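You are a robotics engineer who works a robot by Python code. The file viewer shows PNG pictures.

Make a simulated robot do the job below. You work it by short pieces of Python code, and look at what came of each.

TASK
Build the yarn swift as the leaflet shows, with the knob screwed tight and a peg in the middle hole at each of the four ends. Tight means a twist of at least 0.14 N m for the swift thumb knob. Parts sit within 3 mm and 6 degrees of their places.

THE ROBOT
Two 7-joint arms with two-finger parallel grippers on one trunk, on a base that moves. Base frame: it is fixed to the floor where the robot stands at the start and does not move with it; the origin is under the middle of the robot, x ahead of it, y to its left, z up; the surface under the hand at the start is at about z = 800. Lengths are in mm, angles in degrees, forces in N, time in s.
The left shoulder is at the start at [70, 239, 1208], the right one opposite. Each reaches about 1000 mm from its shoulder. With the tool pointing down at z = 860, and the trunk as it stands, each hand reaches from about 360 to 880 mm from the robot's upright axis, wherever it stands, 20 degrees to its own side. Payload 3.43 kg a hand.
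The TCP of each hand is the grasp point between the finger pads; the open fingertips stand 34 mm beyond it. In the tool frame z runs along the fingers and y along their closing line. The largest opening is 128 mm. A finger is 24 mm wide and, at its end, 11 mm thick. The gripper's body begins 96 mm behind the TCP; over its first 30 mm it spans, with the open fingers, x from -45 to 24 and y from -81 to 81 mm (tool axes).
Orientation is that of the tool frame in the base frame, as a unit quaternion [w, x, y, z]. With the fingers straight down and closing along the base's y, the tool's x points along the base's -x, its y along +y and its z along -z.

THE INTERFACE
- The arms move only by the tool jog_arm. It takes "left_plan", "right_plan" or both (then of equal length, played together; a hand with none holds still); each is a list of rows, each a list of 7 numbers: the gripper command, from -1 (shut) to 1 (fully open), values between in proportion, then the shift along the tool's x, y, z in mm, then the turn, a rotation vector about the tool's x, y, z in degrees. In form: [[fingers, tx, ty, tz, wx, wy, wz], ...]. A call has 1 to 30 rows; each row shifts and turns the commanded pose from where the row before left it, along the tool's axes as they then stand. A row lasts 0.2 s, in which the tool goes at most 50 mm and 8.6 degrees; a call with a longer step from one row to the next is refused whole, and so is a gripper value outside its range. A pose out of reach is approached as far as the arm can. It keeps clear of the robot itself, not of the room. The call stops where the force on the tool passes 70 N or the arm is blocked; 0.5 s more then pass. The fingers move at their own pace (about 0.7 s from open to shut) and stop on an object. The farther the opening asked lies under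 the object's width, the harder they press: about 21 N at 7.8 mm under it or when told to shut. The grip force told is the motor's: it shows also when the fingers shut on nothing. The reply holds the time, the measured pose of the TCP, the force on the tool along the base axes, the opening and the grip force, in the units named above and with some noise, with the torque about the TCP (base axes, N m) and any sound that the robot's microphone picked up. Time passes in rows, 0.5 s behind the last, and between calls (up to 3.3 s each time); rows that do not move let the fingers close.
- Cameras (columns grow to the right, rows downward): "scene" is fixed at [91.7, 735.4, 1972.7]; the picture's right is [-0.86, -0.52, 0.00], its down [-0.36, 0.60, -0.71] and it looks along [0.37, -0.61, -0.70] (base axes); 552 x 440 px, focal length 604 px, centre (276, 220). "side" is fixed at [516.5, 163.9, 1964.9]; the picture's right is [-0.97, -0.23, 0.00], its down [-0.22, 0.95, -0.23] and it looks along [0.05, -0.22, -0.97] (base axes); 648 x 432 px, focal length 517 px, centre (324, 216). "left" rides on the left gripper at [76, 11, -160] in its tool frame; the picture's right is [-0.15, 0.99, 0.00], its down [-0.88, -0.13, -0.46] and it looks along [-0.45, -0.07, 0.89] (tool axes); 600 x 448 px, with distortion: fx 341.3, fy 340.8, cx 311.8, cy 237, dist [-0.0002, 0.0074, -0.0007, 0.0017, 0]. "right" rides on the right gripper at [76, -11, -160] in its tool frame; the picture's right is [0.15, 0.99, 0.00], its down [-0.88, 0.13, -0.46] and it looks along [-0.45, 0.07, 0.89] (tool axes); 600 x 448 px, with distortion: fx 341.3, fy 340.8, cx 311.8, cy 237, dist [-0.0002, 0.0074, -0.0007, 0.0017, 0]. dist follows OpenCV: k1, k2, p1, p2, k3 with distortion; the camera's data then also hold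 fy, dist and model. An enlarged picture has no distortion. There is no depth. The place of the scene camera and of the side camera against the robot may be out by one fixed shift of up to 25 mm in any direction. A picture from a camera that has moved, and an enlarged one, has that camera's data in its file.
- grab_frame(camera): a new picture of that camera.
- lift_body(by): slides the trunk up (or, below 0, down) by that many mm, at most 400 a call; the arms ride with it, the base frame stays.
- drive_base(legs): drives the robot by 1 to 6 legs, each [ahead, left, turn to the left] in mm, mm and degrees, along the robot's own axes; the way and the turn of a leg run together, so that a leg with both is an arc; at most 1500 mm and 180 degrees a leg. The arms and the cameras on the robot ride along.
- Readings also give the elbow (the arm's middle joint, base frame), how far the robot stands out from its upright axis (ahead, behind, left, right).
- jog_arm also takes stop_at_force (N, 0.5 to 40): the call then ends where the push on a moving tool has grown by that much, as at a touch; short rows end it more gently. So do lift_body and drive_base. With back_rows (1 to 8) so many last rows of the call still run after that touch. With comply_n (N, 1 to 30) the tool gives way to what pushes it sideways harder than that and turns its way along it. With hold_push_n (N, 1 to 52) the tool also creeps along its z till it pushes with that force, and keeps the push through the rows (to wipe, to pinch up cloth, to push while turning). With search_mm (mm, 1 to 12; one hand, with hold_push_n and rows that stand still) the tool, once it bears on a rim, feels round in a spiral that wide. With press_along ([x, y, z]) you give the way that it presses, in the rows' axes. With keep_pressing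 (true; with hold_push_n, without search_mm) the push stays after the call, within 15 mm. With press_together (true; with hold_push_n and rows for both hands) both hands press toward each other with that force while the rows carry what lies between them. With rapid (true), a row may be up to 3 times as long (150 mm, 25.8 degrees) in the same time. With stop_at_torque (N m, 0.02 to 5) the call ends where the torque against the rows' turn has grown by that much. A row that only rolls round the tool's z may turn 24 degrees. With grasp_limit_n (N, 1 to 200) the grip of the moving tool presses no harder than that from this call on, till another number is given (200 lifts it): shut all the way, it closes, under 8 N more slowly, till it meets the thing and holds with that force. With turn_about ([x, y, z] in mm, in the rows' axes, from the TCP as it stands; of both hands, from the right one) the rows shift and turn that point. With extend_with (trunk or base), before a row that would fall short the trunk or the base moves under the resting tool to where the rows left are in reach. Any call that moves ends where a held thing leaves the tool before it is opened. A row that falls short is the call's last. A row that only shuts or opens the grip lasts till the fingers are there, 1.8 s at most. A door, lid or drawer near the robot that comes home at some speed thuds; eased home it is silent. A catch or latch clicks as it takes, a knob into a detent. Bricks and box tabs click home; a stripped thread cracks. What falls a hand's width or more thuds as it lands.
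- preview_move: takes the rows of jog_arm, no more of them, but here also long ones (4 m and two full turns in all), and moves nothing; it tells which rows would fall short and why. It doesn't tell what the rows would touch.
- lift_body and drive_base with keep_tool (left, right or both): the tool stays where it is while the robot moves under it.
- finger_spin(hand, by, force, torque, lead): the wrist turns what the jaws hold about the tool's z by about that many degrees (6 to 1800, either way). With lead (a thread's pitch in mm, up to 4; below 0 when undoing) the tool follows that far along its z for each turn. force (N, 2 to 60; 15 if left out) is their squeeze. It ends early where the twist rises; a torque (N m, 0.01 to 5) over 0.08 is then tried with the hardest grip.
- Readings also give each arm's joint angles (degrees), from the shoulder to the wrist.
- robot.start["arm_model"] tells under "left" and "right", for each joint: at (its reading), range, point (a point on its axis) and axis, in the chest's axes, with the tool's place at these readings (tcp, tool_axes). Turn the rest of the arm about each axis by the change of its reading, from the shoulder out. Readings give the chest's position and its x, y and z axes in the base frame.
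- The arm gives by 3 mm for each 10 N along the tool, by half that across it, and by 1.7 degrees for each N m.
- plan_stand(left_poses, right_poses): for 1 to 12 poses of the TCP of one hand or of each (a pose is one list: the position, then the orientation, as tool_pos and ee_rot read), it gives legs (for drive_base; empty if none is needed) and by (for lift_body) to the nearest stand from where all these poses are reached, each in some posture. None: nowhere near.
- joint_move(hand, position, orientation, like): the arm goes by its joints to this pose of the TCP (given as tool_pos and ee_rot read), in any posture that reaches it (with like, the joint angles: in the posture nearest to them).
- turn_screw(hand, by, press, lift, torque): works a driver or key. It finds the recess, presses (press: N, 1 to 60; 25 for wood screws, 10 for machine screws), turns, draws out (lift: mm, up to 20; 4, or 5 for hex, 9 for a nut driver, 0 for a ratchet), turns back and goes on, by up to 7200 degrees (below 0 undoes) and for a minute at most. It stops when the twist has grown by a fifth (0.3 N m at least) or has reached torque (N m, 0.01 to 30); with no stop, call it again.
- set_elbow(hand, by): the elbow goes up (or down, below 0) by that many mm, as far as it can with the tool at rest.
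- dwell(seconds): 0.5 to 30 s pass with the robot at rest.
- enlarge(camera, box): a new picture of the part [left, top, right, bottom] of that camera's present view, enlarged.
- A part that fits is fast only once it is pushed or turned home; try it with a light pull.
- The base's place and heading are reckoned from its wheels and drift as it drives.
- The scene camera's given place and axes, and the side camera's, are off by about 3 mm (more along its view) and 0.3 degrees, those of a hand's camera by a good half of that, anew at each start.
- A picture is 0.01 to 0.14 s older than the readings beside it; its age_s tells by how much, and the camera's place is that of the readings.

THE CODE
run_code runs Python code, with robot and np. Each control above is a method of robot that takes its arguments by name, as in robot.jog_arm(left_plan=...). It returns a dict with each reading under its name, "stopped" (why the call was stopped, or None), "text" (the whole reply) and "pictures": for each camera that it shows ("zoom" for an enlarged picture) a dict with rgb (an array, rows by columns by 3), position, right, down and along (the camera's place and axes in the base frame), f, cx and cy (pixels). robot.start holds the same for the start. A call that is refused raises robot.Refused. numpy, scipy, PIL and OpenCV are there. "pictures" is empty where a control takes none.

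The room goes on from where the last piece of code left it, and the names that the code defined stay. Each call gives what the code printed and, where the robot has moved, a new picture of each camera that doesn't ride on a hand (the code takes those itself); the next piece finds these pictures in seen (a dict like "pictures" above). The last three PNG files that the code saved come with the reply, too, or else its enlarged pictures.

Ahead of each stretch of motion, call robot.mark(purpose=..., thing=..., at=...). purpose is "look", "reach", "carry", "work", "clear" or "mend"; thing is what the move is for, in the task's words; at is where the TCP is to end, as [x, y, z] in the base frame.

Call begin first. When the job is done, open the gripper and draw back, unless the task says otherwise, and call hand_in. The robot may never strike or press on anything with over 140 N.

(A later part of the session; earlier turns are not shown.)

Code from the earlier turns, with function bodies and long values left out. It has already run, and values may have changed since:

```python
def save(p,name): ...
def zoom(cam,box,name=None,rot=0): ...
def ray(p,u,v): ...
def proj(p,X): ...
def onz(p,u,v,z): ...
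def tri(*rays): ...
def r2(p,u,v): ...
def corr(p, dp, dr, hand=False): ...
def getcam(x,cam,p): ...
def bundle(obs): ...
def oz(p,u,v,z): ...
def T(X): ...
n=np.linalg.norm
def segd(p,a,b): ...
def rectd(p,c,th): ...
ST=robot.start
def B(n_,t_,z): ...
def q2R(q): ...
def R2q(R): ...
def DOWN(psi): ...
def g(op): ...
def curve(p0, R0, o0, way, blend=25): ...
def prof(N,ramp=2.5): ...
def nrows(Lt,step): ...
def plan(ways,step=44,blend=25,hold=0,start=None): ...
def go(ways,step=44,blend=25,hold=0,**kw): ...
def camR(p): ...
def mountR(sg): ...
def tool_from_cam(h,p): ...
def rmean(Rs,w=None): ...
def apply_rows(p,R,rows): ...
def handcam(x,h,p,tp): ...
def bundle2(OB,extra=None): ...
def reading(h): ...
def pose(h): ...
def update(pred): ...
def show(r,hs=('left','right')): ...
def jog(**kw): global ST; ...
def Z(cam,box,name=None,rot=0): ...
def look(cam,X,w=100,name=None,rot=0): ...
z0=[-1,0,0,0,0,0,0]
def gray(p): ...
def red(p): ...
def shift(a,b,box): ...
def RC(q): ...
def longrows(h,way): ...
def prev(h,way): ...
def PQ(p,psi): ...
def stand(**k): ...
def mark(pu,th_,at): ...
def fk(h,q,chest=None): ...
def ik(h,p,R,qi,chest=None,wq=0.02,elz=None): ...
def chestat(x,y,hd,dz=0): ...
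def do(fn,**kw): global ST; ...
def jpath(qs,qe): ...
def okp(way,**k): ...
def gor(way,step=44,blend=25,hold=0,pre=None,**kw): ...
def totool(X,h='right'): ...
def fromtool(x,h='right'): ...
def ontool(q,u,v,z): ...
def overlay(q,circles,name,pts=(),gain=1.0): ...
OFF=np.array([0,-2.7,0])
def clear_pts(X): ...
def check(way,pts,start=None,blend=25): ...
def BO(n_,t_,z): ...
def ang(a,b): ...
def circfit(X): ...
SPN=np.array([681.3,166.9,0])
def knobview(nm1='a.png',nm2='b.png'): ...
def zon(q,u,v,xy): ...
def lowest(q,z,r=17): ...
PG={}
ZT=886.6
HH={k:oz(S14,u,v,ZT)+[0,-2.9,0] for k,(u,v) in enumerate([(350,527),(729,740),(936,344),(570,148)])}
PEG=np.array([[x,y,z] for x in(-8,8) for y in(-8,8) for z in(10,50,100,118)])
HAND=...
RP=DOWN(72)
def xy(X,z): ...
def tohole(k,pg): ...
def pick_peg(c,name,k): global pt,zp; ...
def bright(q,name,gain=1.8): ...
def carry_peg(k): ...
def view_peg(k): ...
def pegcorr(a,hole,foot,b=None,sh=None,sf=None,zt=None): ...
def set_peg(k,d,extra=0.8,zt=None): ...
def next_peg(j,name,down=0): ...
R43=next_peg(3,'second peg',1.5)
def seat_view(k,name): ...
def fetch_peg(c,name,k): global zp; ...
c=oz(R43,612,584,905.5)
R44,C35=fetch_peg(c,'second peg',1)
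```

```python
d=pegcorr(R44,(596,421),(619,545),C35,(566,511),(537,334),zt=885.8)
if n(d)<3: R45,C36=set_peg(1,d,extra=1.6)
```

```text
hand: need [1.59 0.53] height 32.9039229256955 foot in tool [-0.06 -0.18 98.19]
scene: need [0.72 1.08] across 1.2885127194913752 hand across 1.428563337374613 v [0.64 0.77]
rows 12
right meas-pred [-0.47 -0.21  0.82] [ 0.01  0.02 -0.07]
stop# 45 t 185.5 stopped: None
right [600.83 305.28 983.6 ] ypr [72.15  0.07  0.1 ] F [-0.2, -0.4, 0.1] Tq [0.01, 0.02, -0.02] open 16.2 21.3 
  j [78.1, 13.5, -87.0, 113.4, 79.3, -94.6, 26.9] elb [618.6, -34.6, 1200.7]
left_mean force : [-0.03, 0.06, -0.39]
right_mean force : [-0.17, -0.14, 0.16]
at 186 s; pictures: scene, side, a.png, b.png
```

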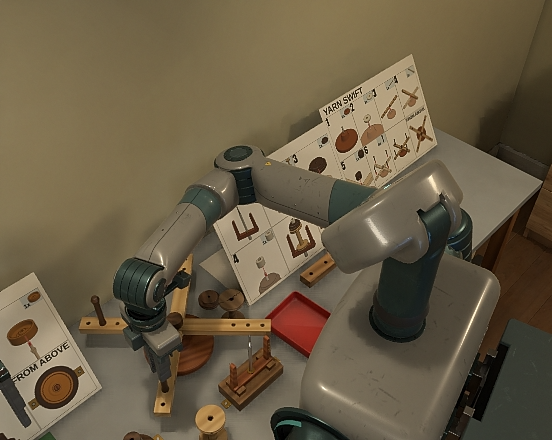

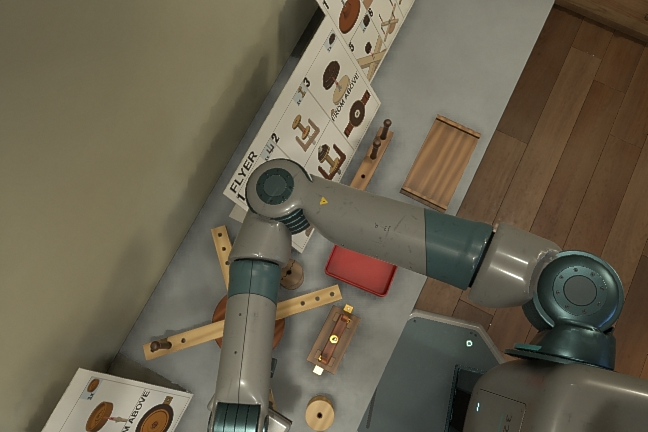

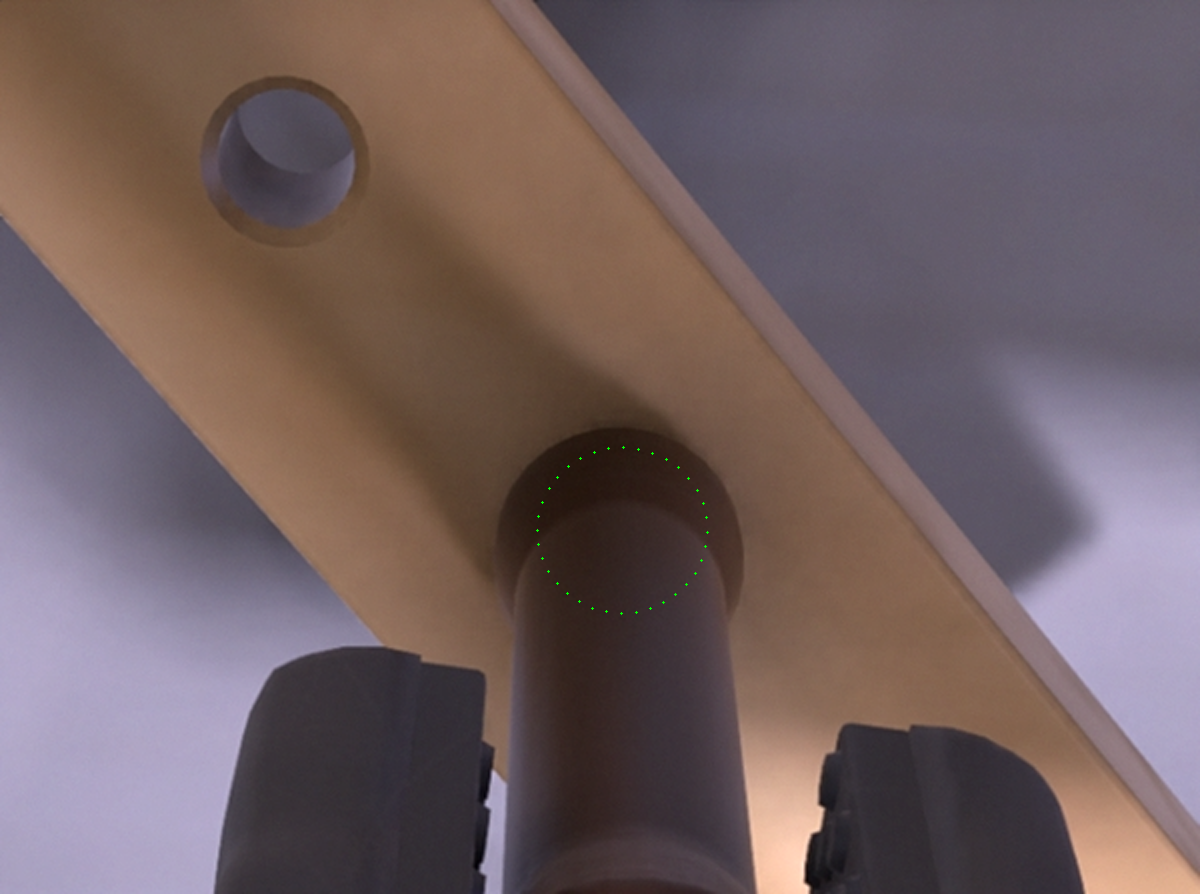

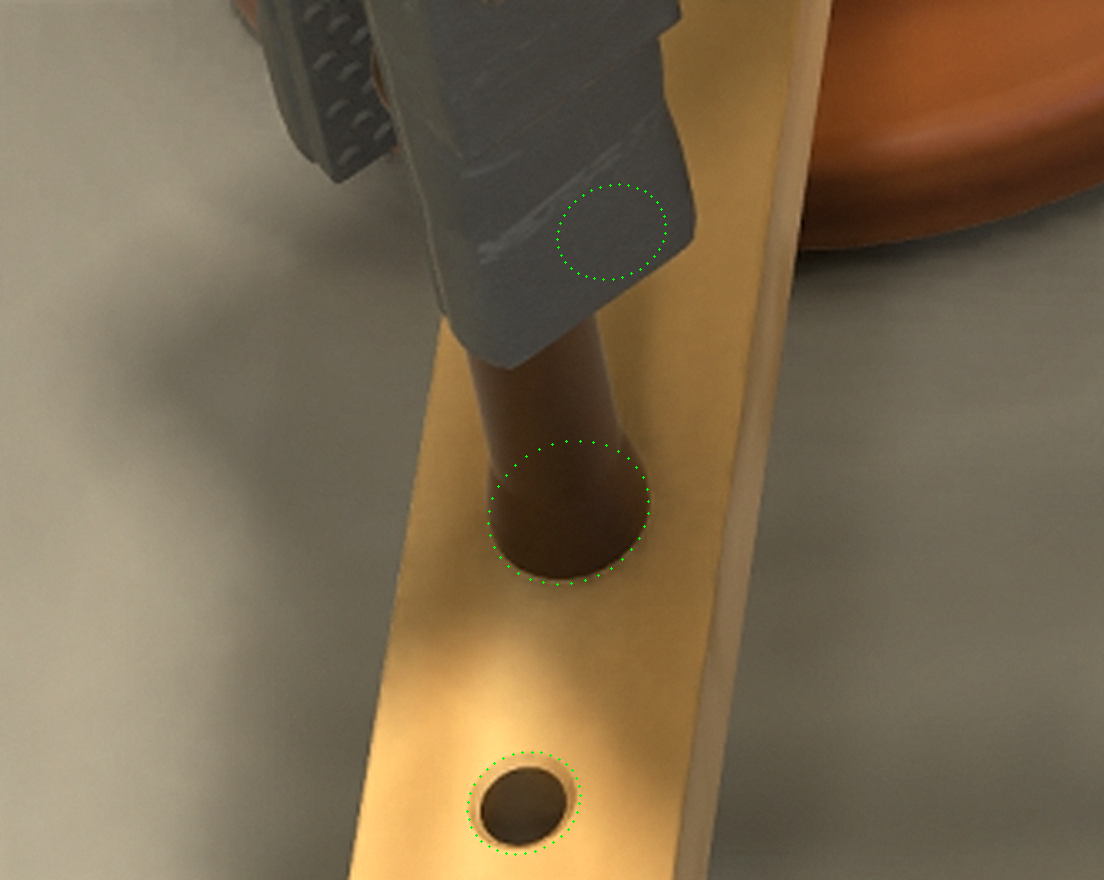

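```python
R46=next_peg(2,'third peg'); C37=seat_view(1,'b.png'); S17=look('side',SPN+[0,0,885],330,'c.png')
```

```text
right meas-pred [ 0.51 -1.62  0.83] [-0.01  0.12  0.02]
stop# 46 t 186.1 stopped: None
right [601.09 304.46 984.01] ypr [72.14  0.09  0.05] F [0.3, -0.5, 1.0] Tq [0.01, -0.01, -0.04] open 35.9 0.2 
  j [78.2, 13.5, -86.9, 113.3, 79.4, -94.6, 26.7] elb [617.6, -37.8, 1203.5]
left_mean force : [0.04, 0.08, 0.03]
right_mean force : [0.06, -0.12, 0.11]
rows 19
right meas-pred [ 1.15  0.4  -2.25] [ 0.37 -0.17 -0.17]
stop# 47 t 191.2 stopped: None
right [ 491.52 -270.15  973.31] ypr [72.13 -0.3   0.04] F [0.0, 0.7, 0.1] Tq [0.01, 0.01, 0.01] open 35.9 0.0 
  j [70.9, 96.8, -86.2, 124.1, 83.0, -75.9, -44.0] elb [185.5, -394.6, 1296.2]
at 191 s; pictures: scene, side, a.png, b.png, c.png
```

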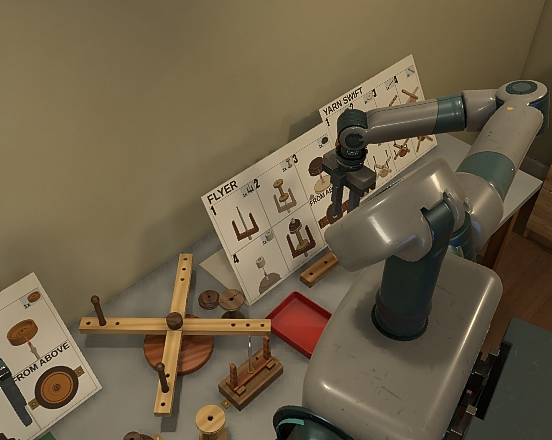

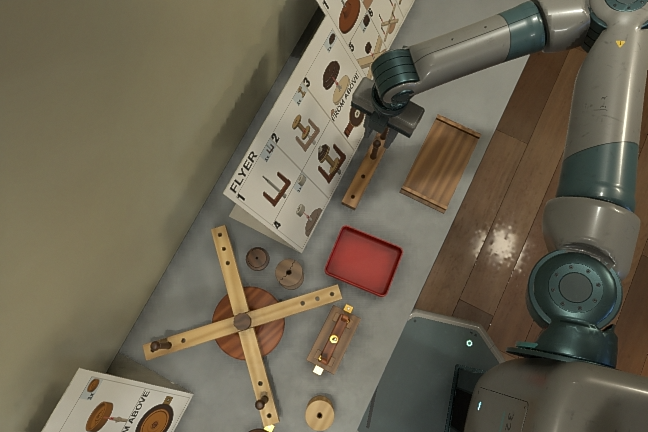

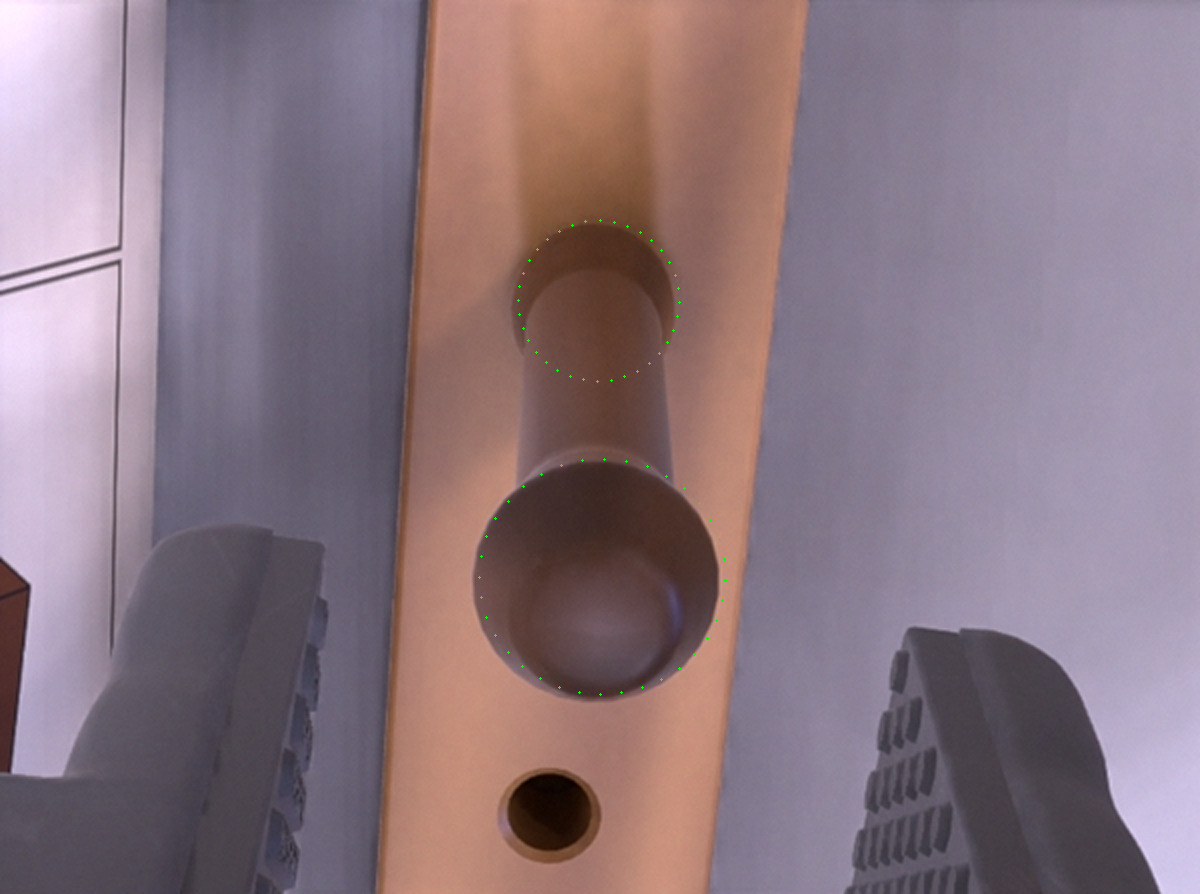

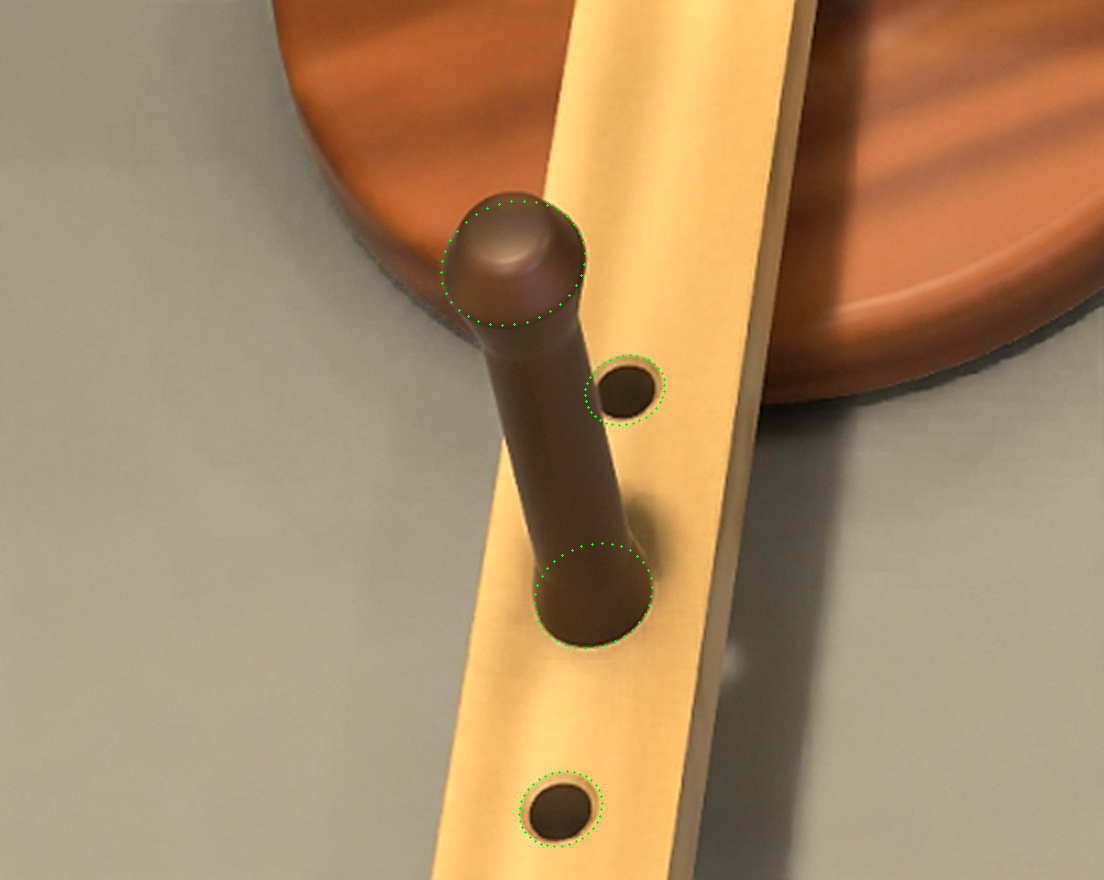

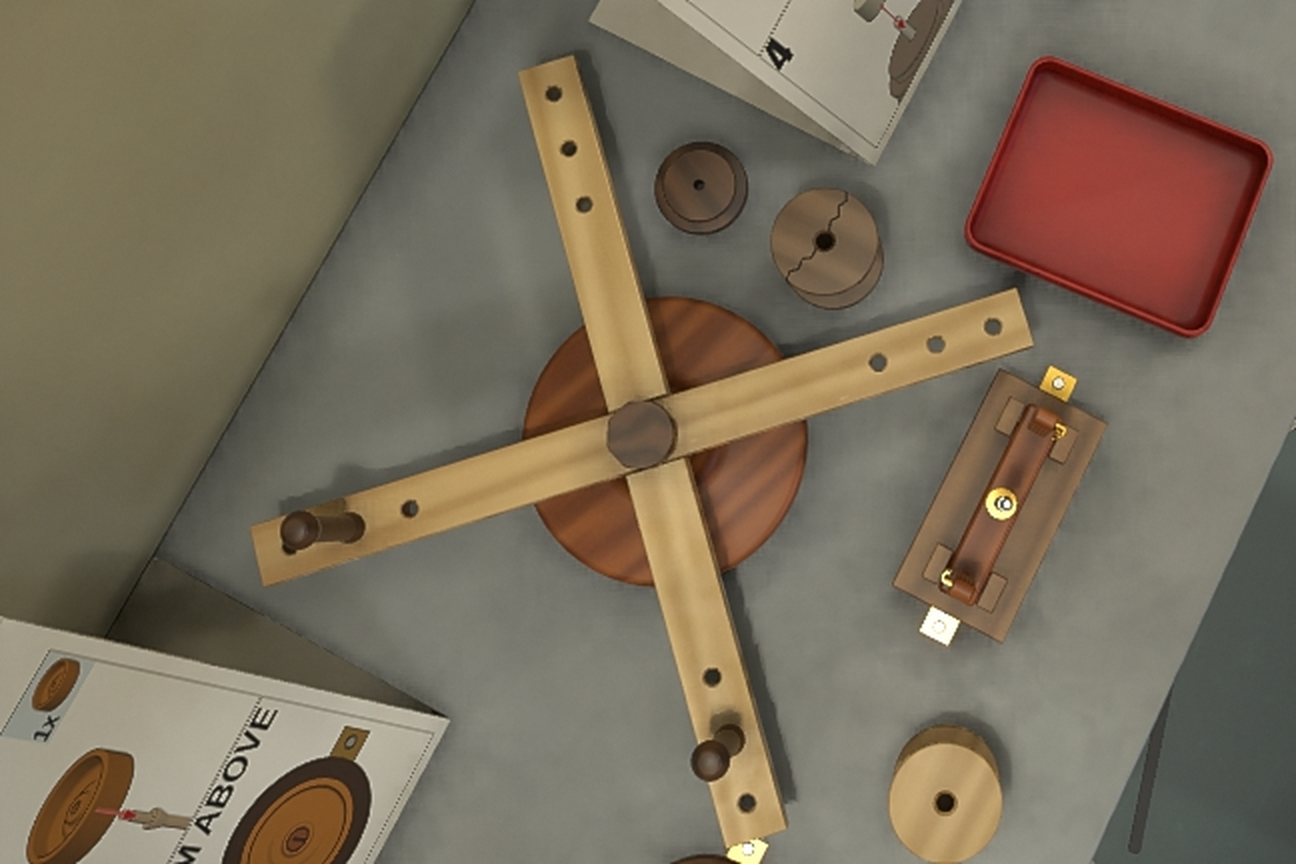

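```python
HH[3]=oz(S17,569,148.5,ZT)+[0,-2.9,0]; HH[2]=oz(S17,935.5,344.5,ZT)+[0,-2.9,0]
VIA={3:BO(595,185,1052),2:BO(530,100,1052)}
def carry_peg(k):
    p0,R0=pose('right'); zs=zp-821.4
    w=[(xy(p0,1000),RP,0),(VIA[k],RP,0),(xy(HH[k],1052),RP,0),(xy(HH[k],ZT+zs+32),RP,0)]
    gor(w,blend=35); return view_peg(k)
print(check([(VIA[3],RP,0),(xy(HH[3],1052),RP,0),(xy(HH[3],982),RP,0)],np.r_[PEG,HAND],(xy(PG[2],1000),RP),35))
c=oz(R46,596.5,581,905.5); print(c)
R47,C38=fetch_peg(c,'third peg',3)
```

```text
{(584.5, 195.3): 40, (543, -201): 40, (543, -146): 0, (543, -91): 0, (543, -36): 0, 'flyerL': 50, 'wall': 38}
[ 491.09 -270.3   905.5 ]
right meas-pred [-0.59  0.32  0.1 ] [-0.13 -0.18 -0.19]
stop# 48 t 193.0 stopped: None
right [ 490.8  -270.14  919.55] ypr [72.09  0.03  0.1 ] F [-0.1, 0.5, -0.3] Tq [0.0, 0.03, -0.02] open 16.3 21.4 
  j [66.0, 94.3, -90.3, 121.7, 78.4, -68.5, -42.7] elb [198.1, -392.8, 1286.8]
left_mean force : [0.01, 0.14, 0.01]
right_mean force : [-0.01, -0.28, 0.0]
rows 16
right meas-pred [-0.5   0.49 -0.22] [-0.02 -0.1   0.29]
stop# 49 t 197.2 stopped: None
right [ 761.56   28.86 1016.58] ypr [71.78 -0.01  0.07] F [0.5, 0.2, 0.2] Tq [-0.01, 0.02, -0.02] open 16.3 21.4 
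  j [80.6, 41.8, -80.7, 97.6, 83.3, -93.7, -16.8] elb [537.6, -225.3, 1237.0]
at 197 s; pictures: scene, side, a.png, b.png
```

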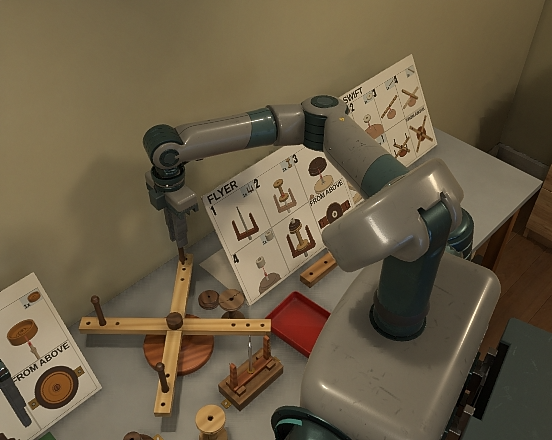

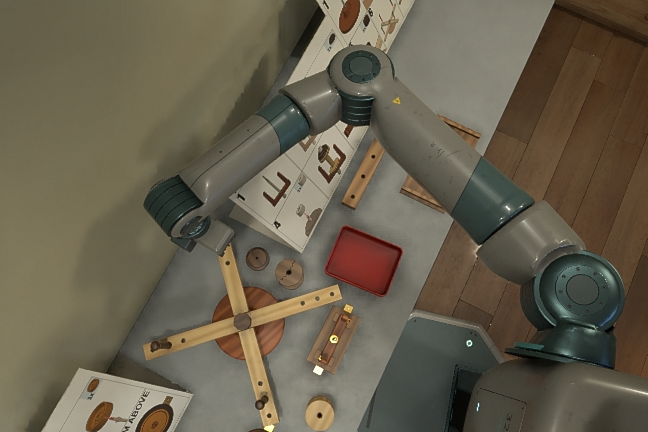

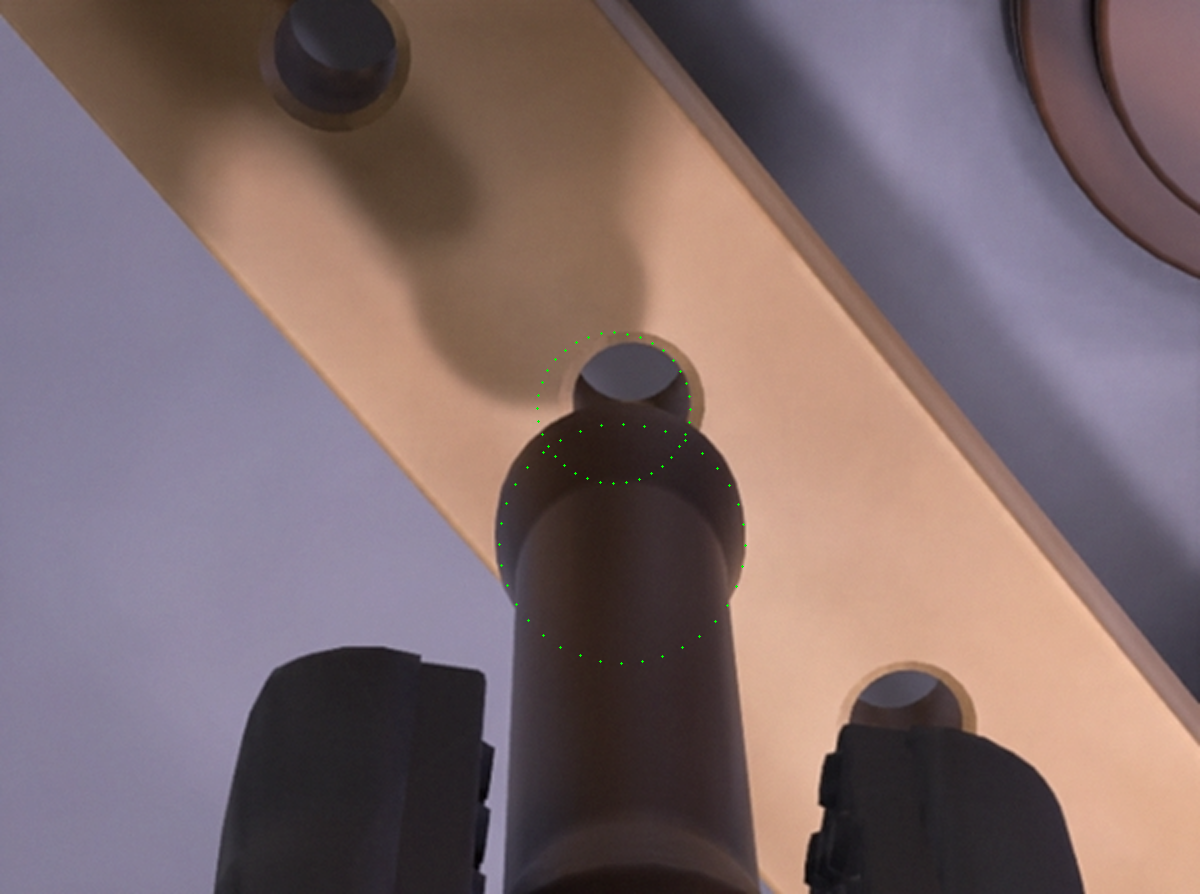

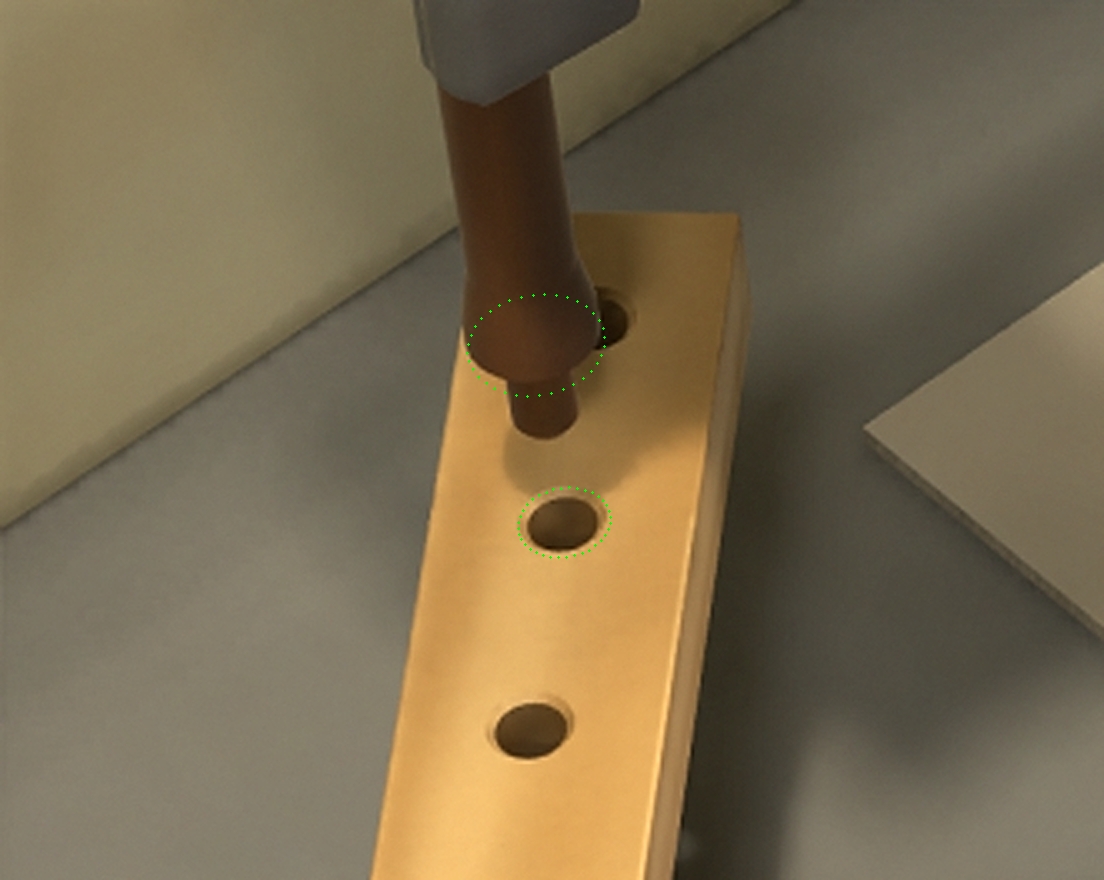

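```python
d=pegcorr(R47,(632,405),(621,525),C38,(563,521),(532,333),zt=885.6)
if n(d)<3: R48,C39=set_peg(3,d,extra=2.0)
```

```text
hand: need [-0.78  1.06] height 32.83316682484394 foot in tool [ 1.3  -0.25 98.15]
scene: need [-0.69  0.48] across -0.16917384710133956 hand across 0.1738902442281728 v [0.72 0.69]
rows 12
right meas-pred [ 1.63 -1.26 -0.42] [-0.08 -0.01  0.16]
stop# 50 t 199.8 stopped: None
right [761.6   29.29 982.54] ypr [71.7   0.03  0.09] F [0.3, -0.2, 1.3] Tq [0.05, 0.03, 0.0] open 16.3 20.8 
  j [77.7, 41.7, -81.5, 97.1, 80.8, -91.2, -17.2] elb [534.3, -227.1, 1218.8]
left_mean force : [0.4, -0.14, 0.31]
right_mean force : [-0.38, 0.42, 0.4]
at 200 s; pictures: scene, side, a.png, b.png
```

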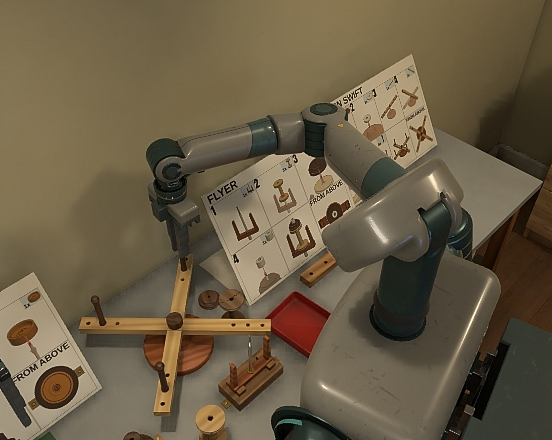

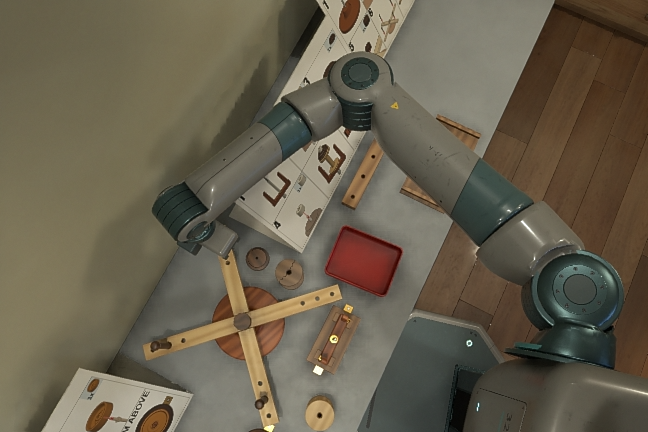

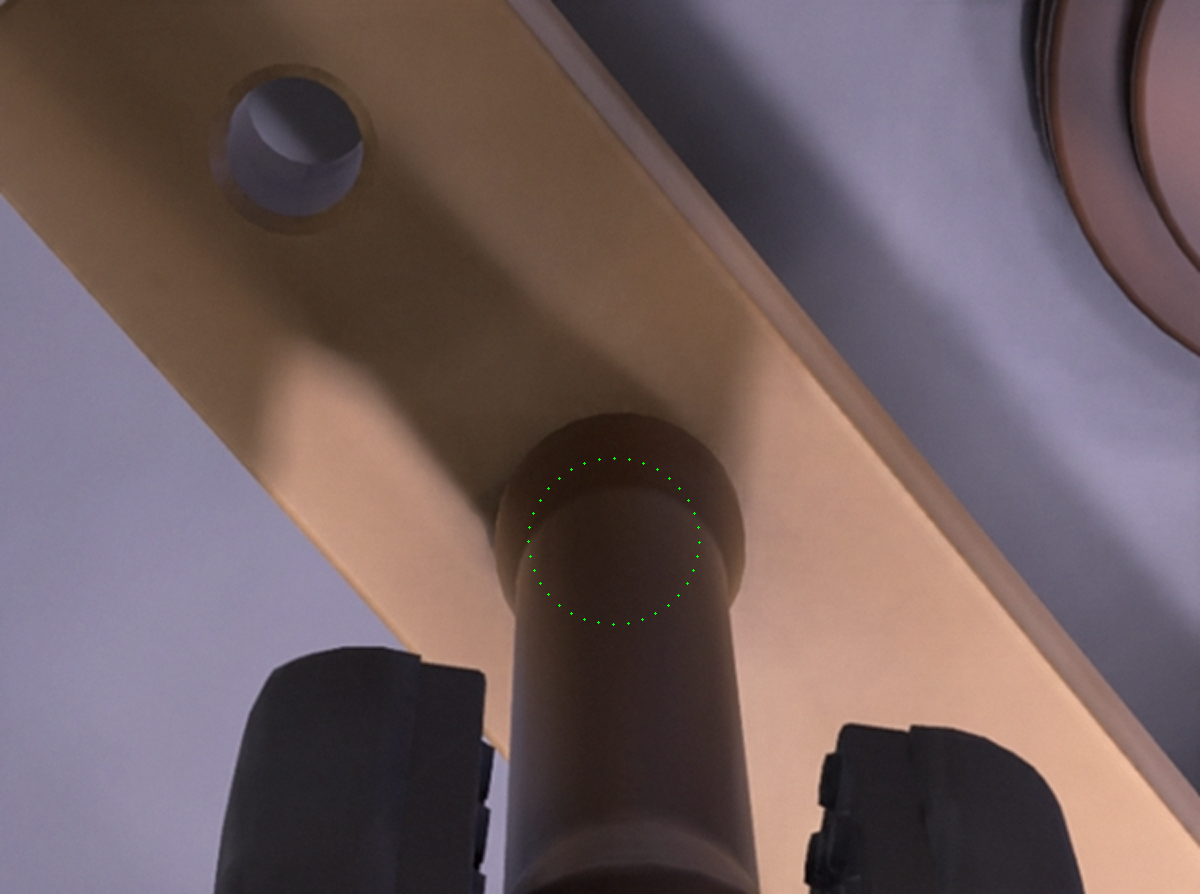

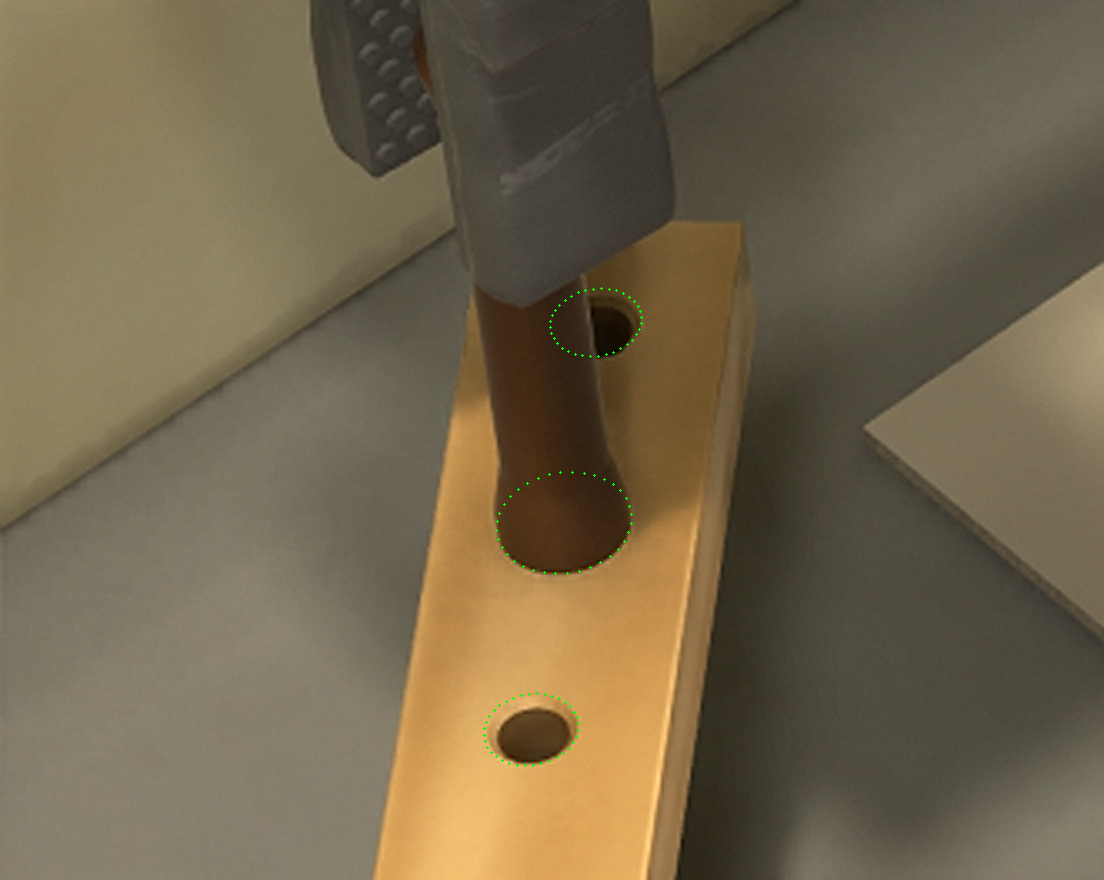

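```python
p0,R0=pose('right'); mark('clear','third peg',p0)
jog(right_plan=[[g(36),0,0,0,0,0,0]])
p0,R0=pose('right'); mark('reach','fourth peg',xy(PG[1],919.5))
gor([(xy(p0,1055),RP,36),(VIA[3],RP,36),(xy(PG[1],1005),RP,36),(xy(PG[1],975),RP,36)],blend=30)
R49=look('right',xy(PG[1],870),130); overlay(R49,[(xy(PG[1],821.4),8),(xy(PG[1],905.5),9.3)],'a.png',gain=1.6)
C40=seat_view(3,'b.png'); S18=look('side',SPN+[0,0,885],330,'c.png')
```

```text
right meas-pred [ 0.11 -1.   -1.46] [-0.09  0.04  0.05]
stop# 51 t 200.4 stopped: None
right [761.65  28.79 981.81] ypr [71.68  0.08  0.09] F [0.1, -0.5, 0.9] Tq [0.02, -0.02, -0.02] open 36.3 0.2 
  j [77.6, 41.7, -81.5, 97.2, 80.8, -91.2, -17.1] elb [535.4, -226.7, 1219.5]
left_mean force : [0.0, 0.28, 0.11]
right_mean force : [0.05, -0.37, 0.3]
rows 17
right meas-pred [ 1.69 -0.91  2.  ] [ 0.12  0.38 -0.2 ]
stop# 52 t 205.2 stopped: None
right [ 478.57 -324.28  976.5 ] ypr [72.15  0.   -0.3 ] F [0.5, -0.5, 0.6] Tq [-0.01, -0.01, 0.02] open 36.3 0.1 
  j [70.1, 100.5, -85.6, 118.3, 85.4, -74.9, -53.7] elb [159.2, -393.0, 1308.7]
at 205 s; pictures: scene, side, a.png, b.png, c.png
```

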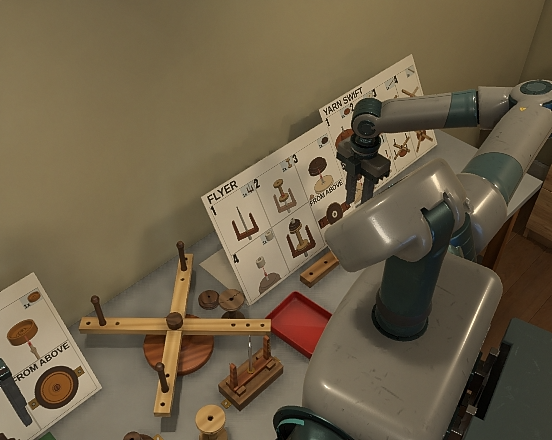

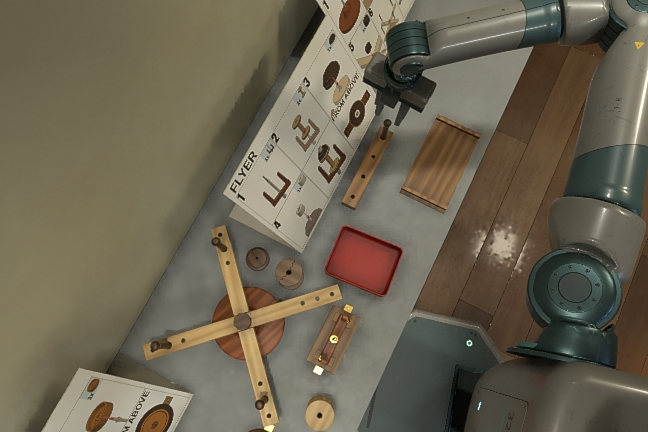

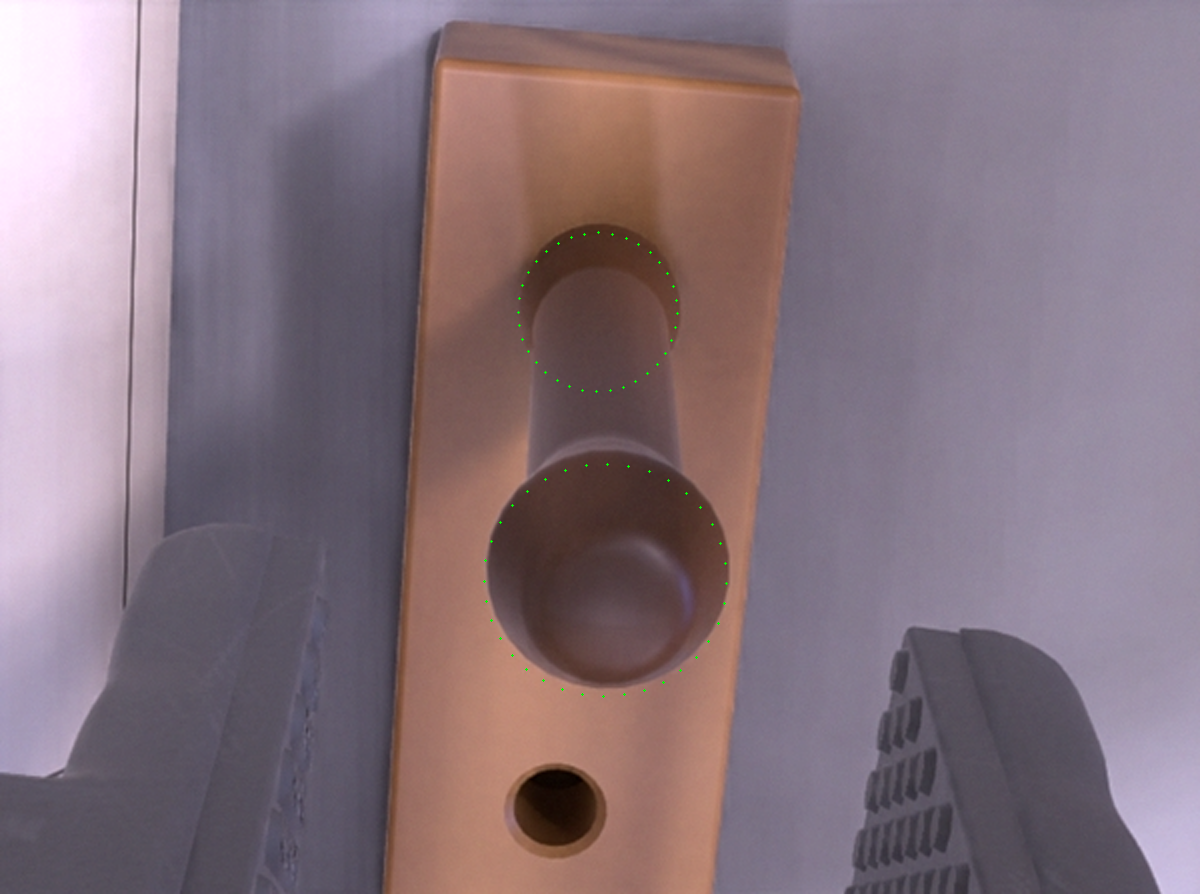

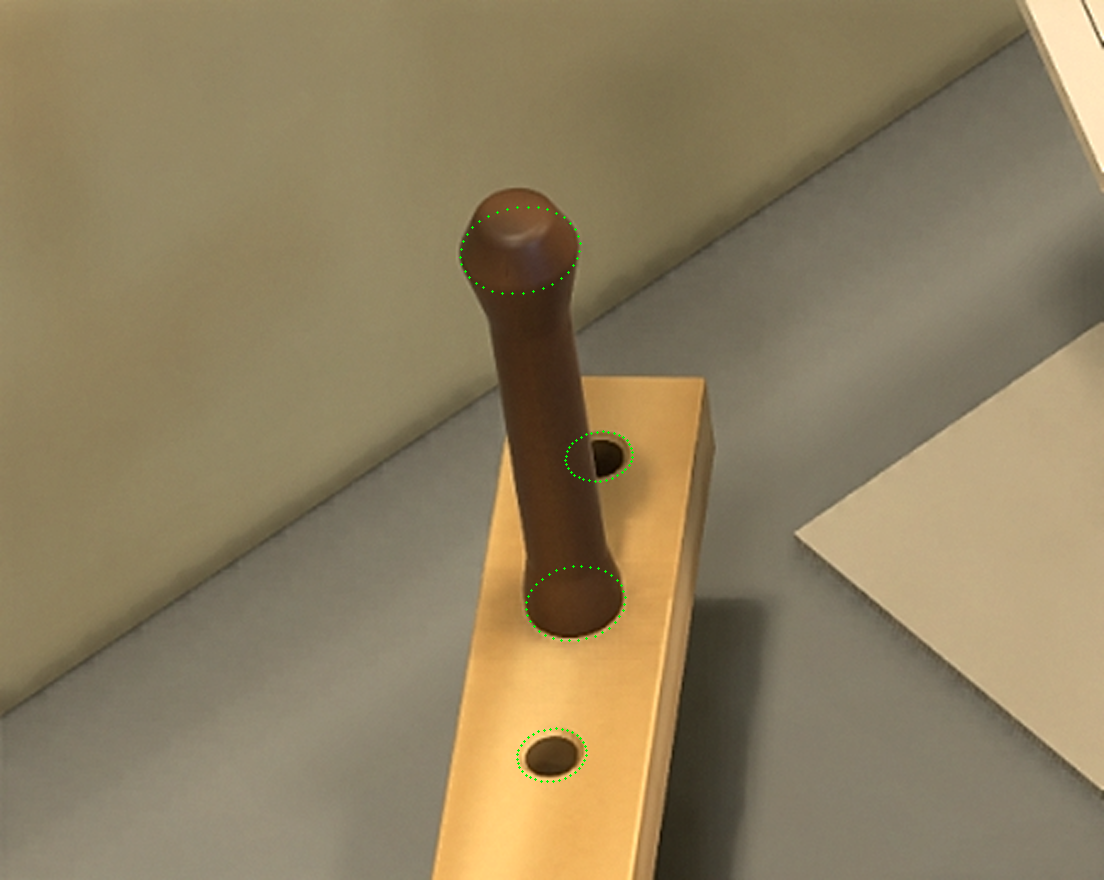

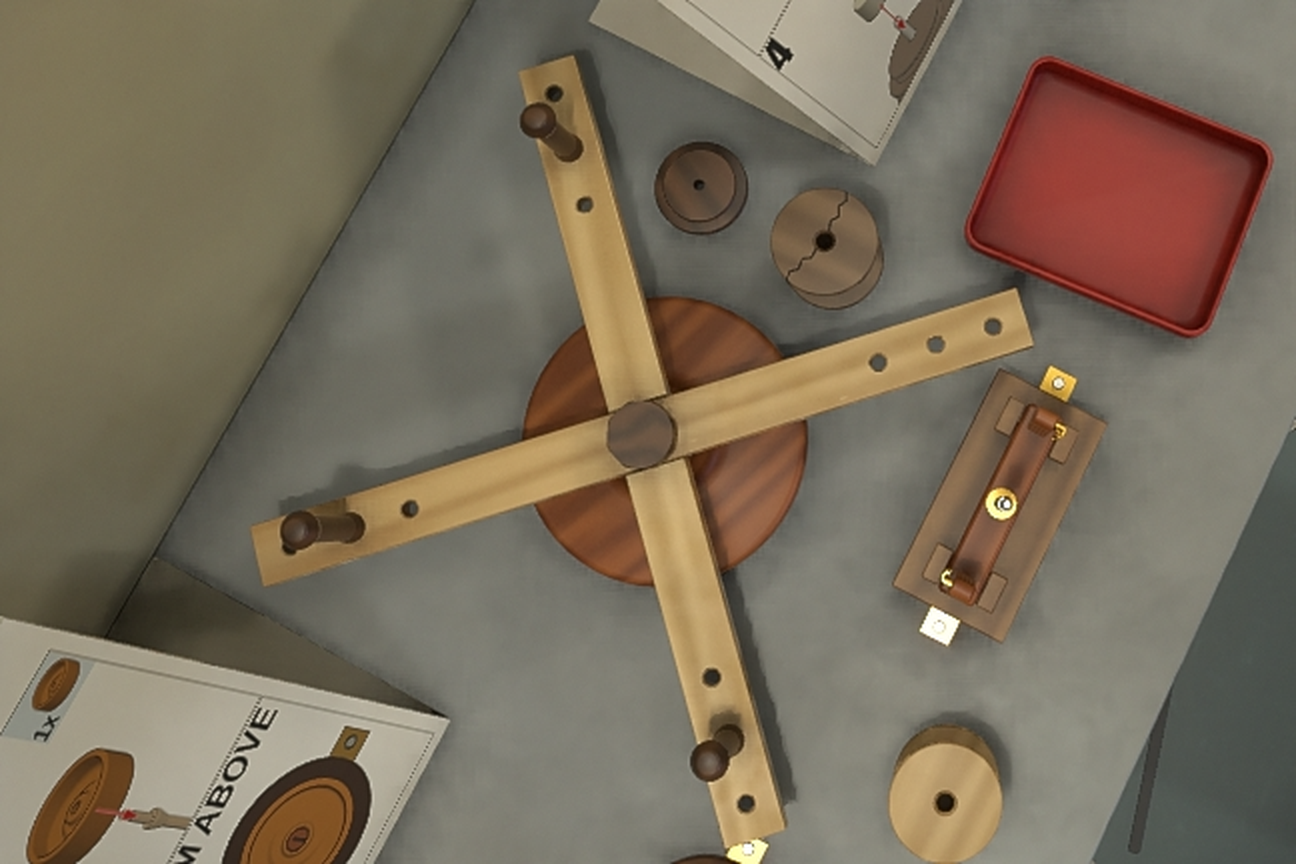

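```python
c=oz(R49,608,568,905.5); print(c)
VIA[2]=BO(535,60,1040)
def carry_peg(k):
    p0,R0=pose('right'); zs=zp-821.4
    w=[(xy(p0,990),RP,0),(VIA[k],RP,0),(xy(HH[k],1045),RP,0),(xy(HH[k],ZT+zs+32),RP,0)]
    gor(w,blend=30); return view_peg(k)
R50,C41=fetch_peg(c,'fourth peg',2)
```

```text
[ 476.9  -324.65  905.5 ]
right meas-pred [-1.6   0.99  0.37] [ 0.03 -0.1  -0.3 ]
stop# 53 t 207.0 stopped: None
right [ 476.1  -324.16  919.68] ypr [72.15 -0.03  0.04] F [0.8, 0.0, 0.3] Tq [-0.01, 0.01, -0.02] open 16.5 21.0 
  j [65.4, 98.2, -90.6, 115.9, 81.7, -66.0, -52.9] elb [171.3, -393.9, 1298.4]
left_mean force : [-0.19, -0.31, 0.14]
right_mean force : [-0.03, -0.08, -0.3]
rows 15
right meas-pred [ 2.13 -0.63  0.67] [-0.23 -0.04  0.4 ]
stop# 54 t 211.0 stopped: None
right [ 545.24   85.73 1017.38] ypr [71.7   0.16  0.08] F [-0.5, 0.2, 0.0] Tq [0.03, -0.02, 0.01] open 16.5 20.6 
  j [77.5, 45.8, -81.4, 138.1, 83.8, -96.0, 19.5] elb [513.7, -253.3, 1225.0]
at 211 s; pictures: scene, side, a.png, b.png
```

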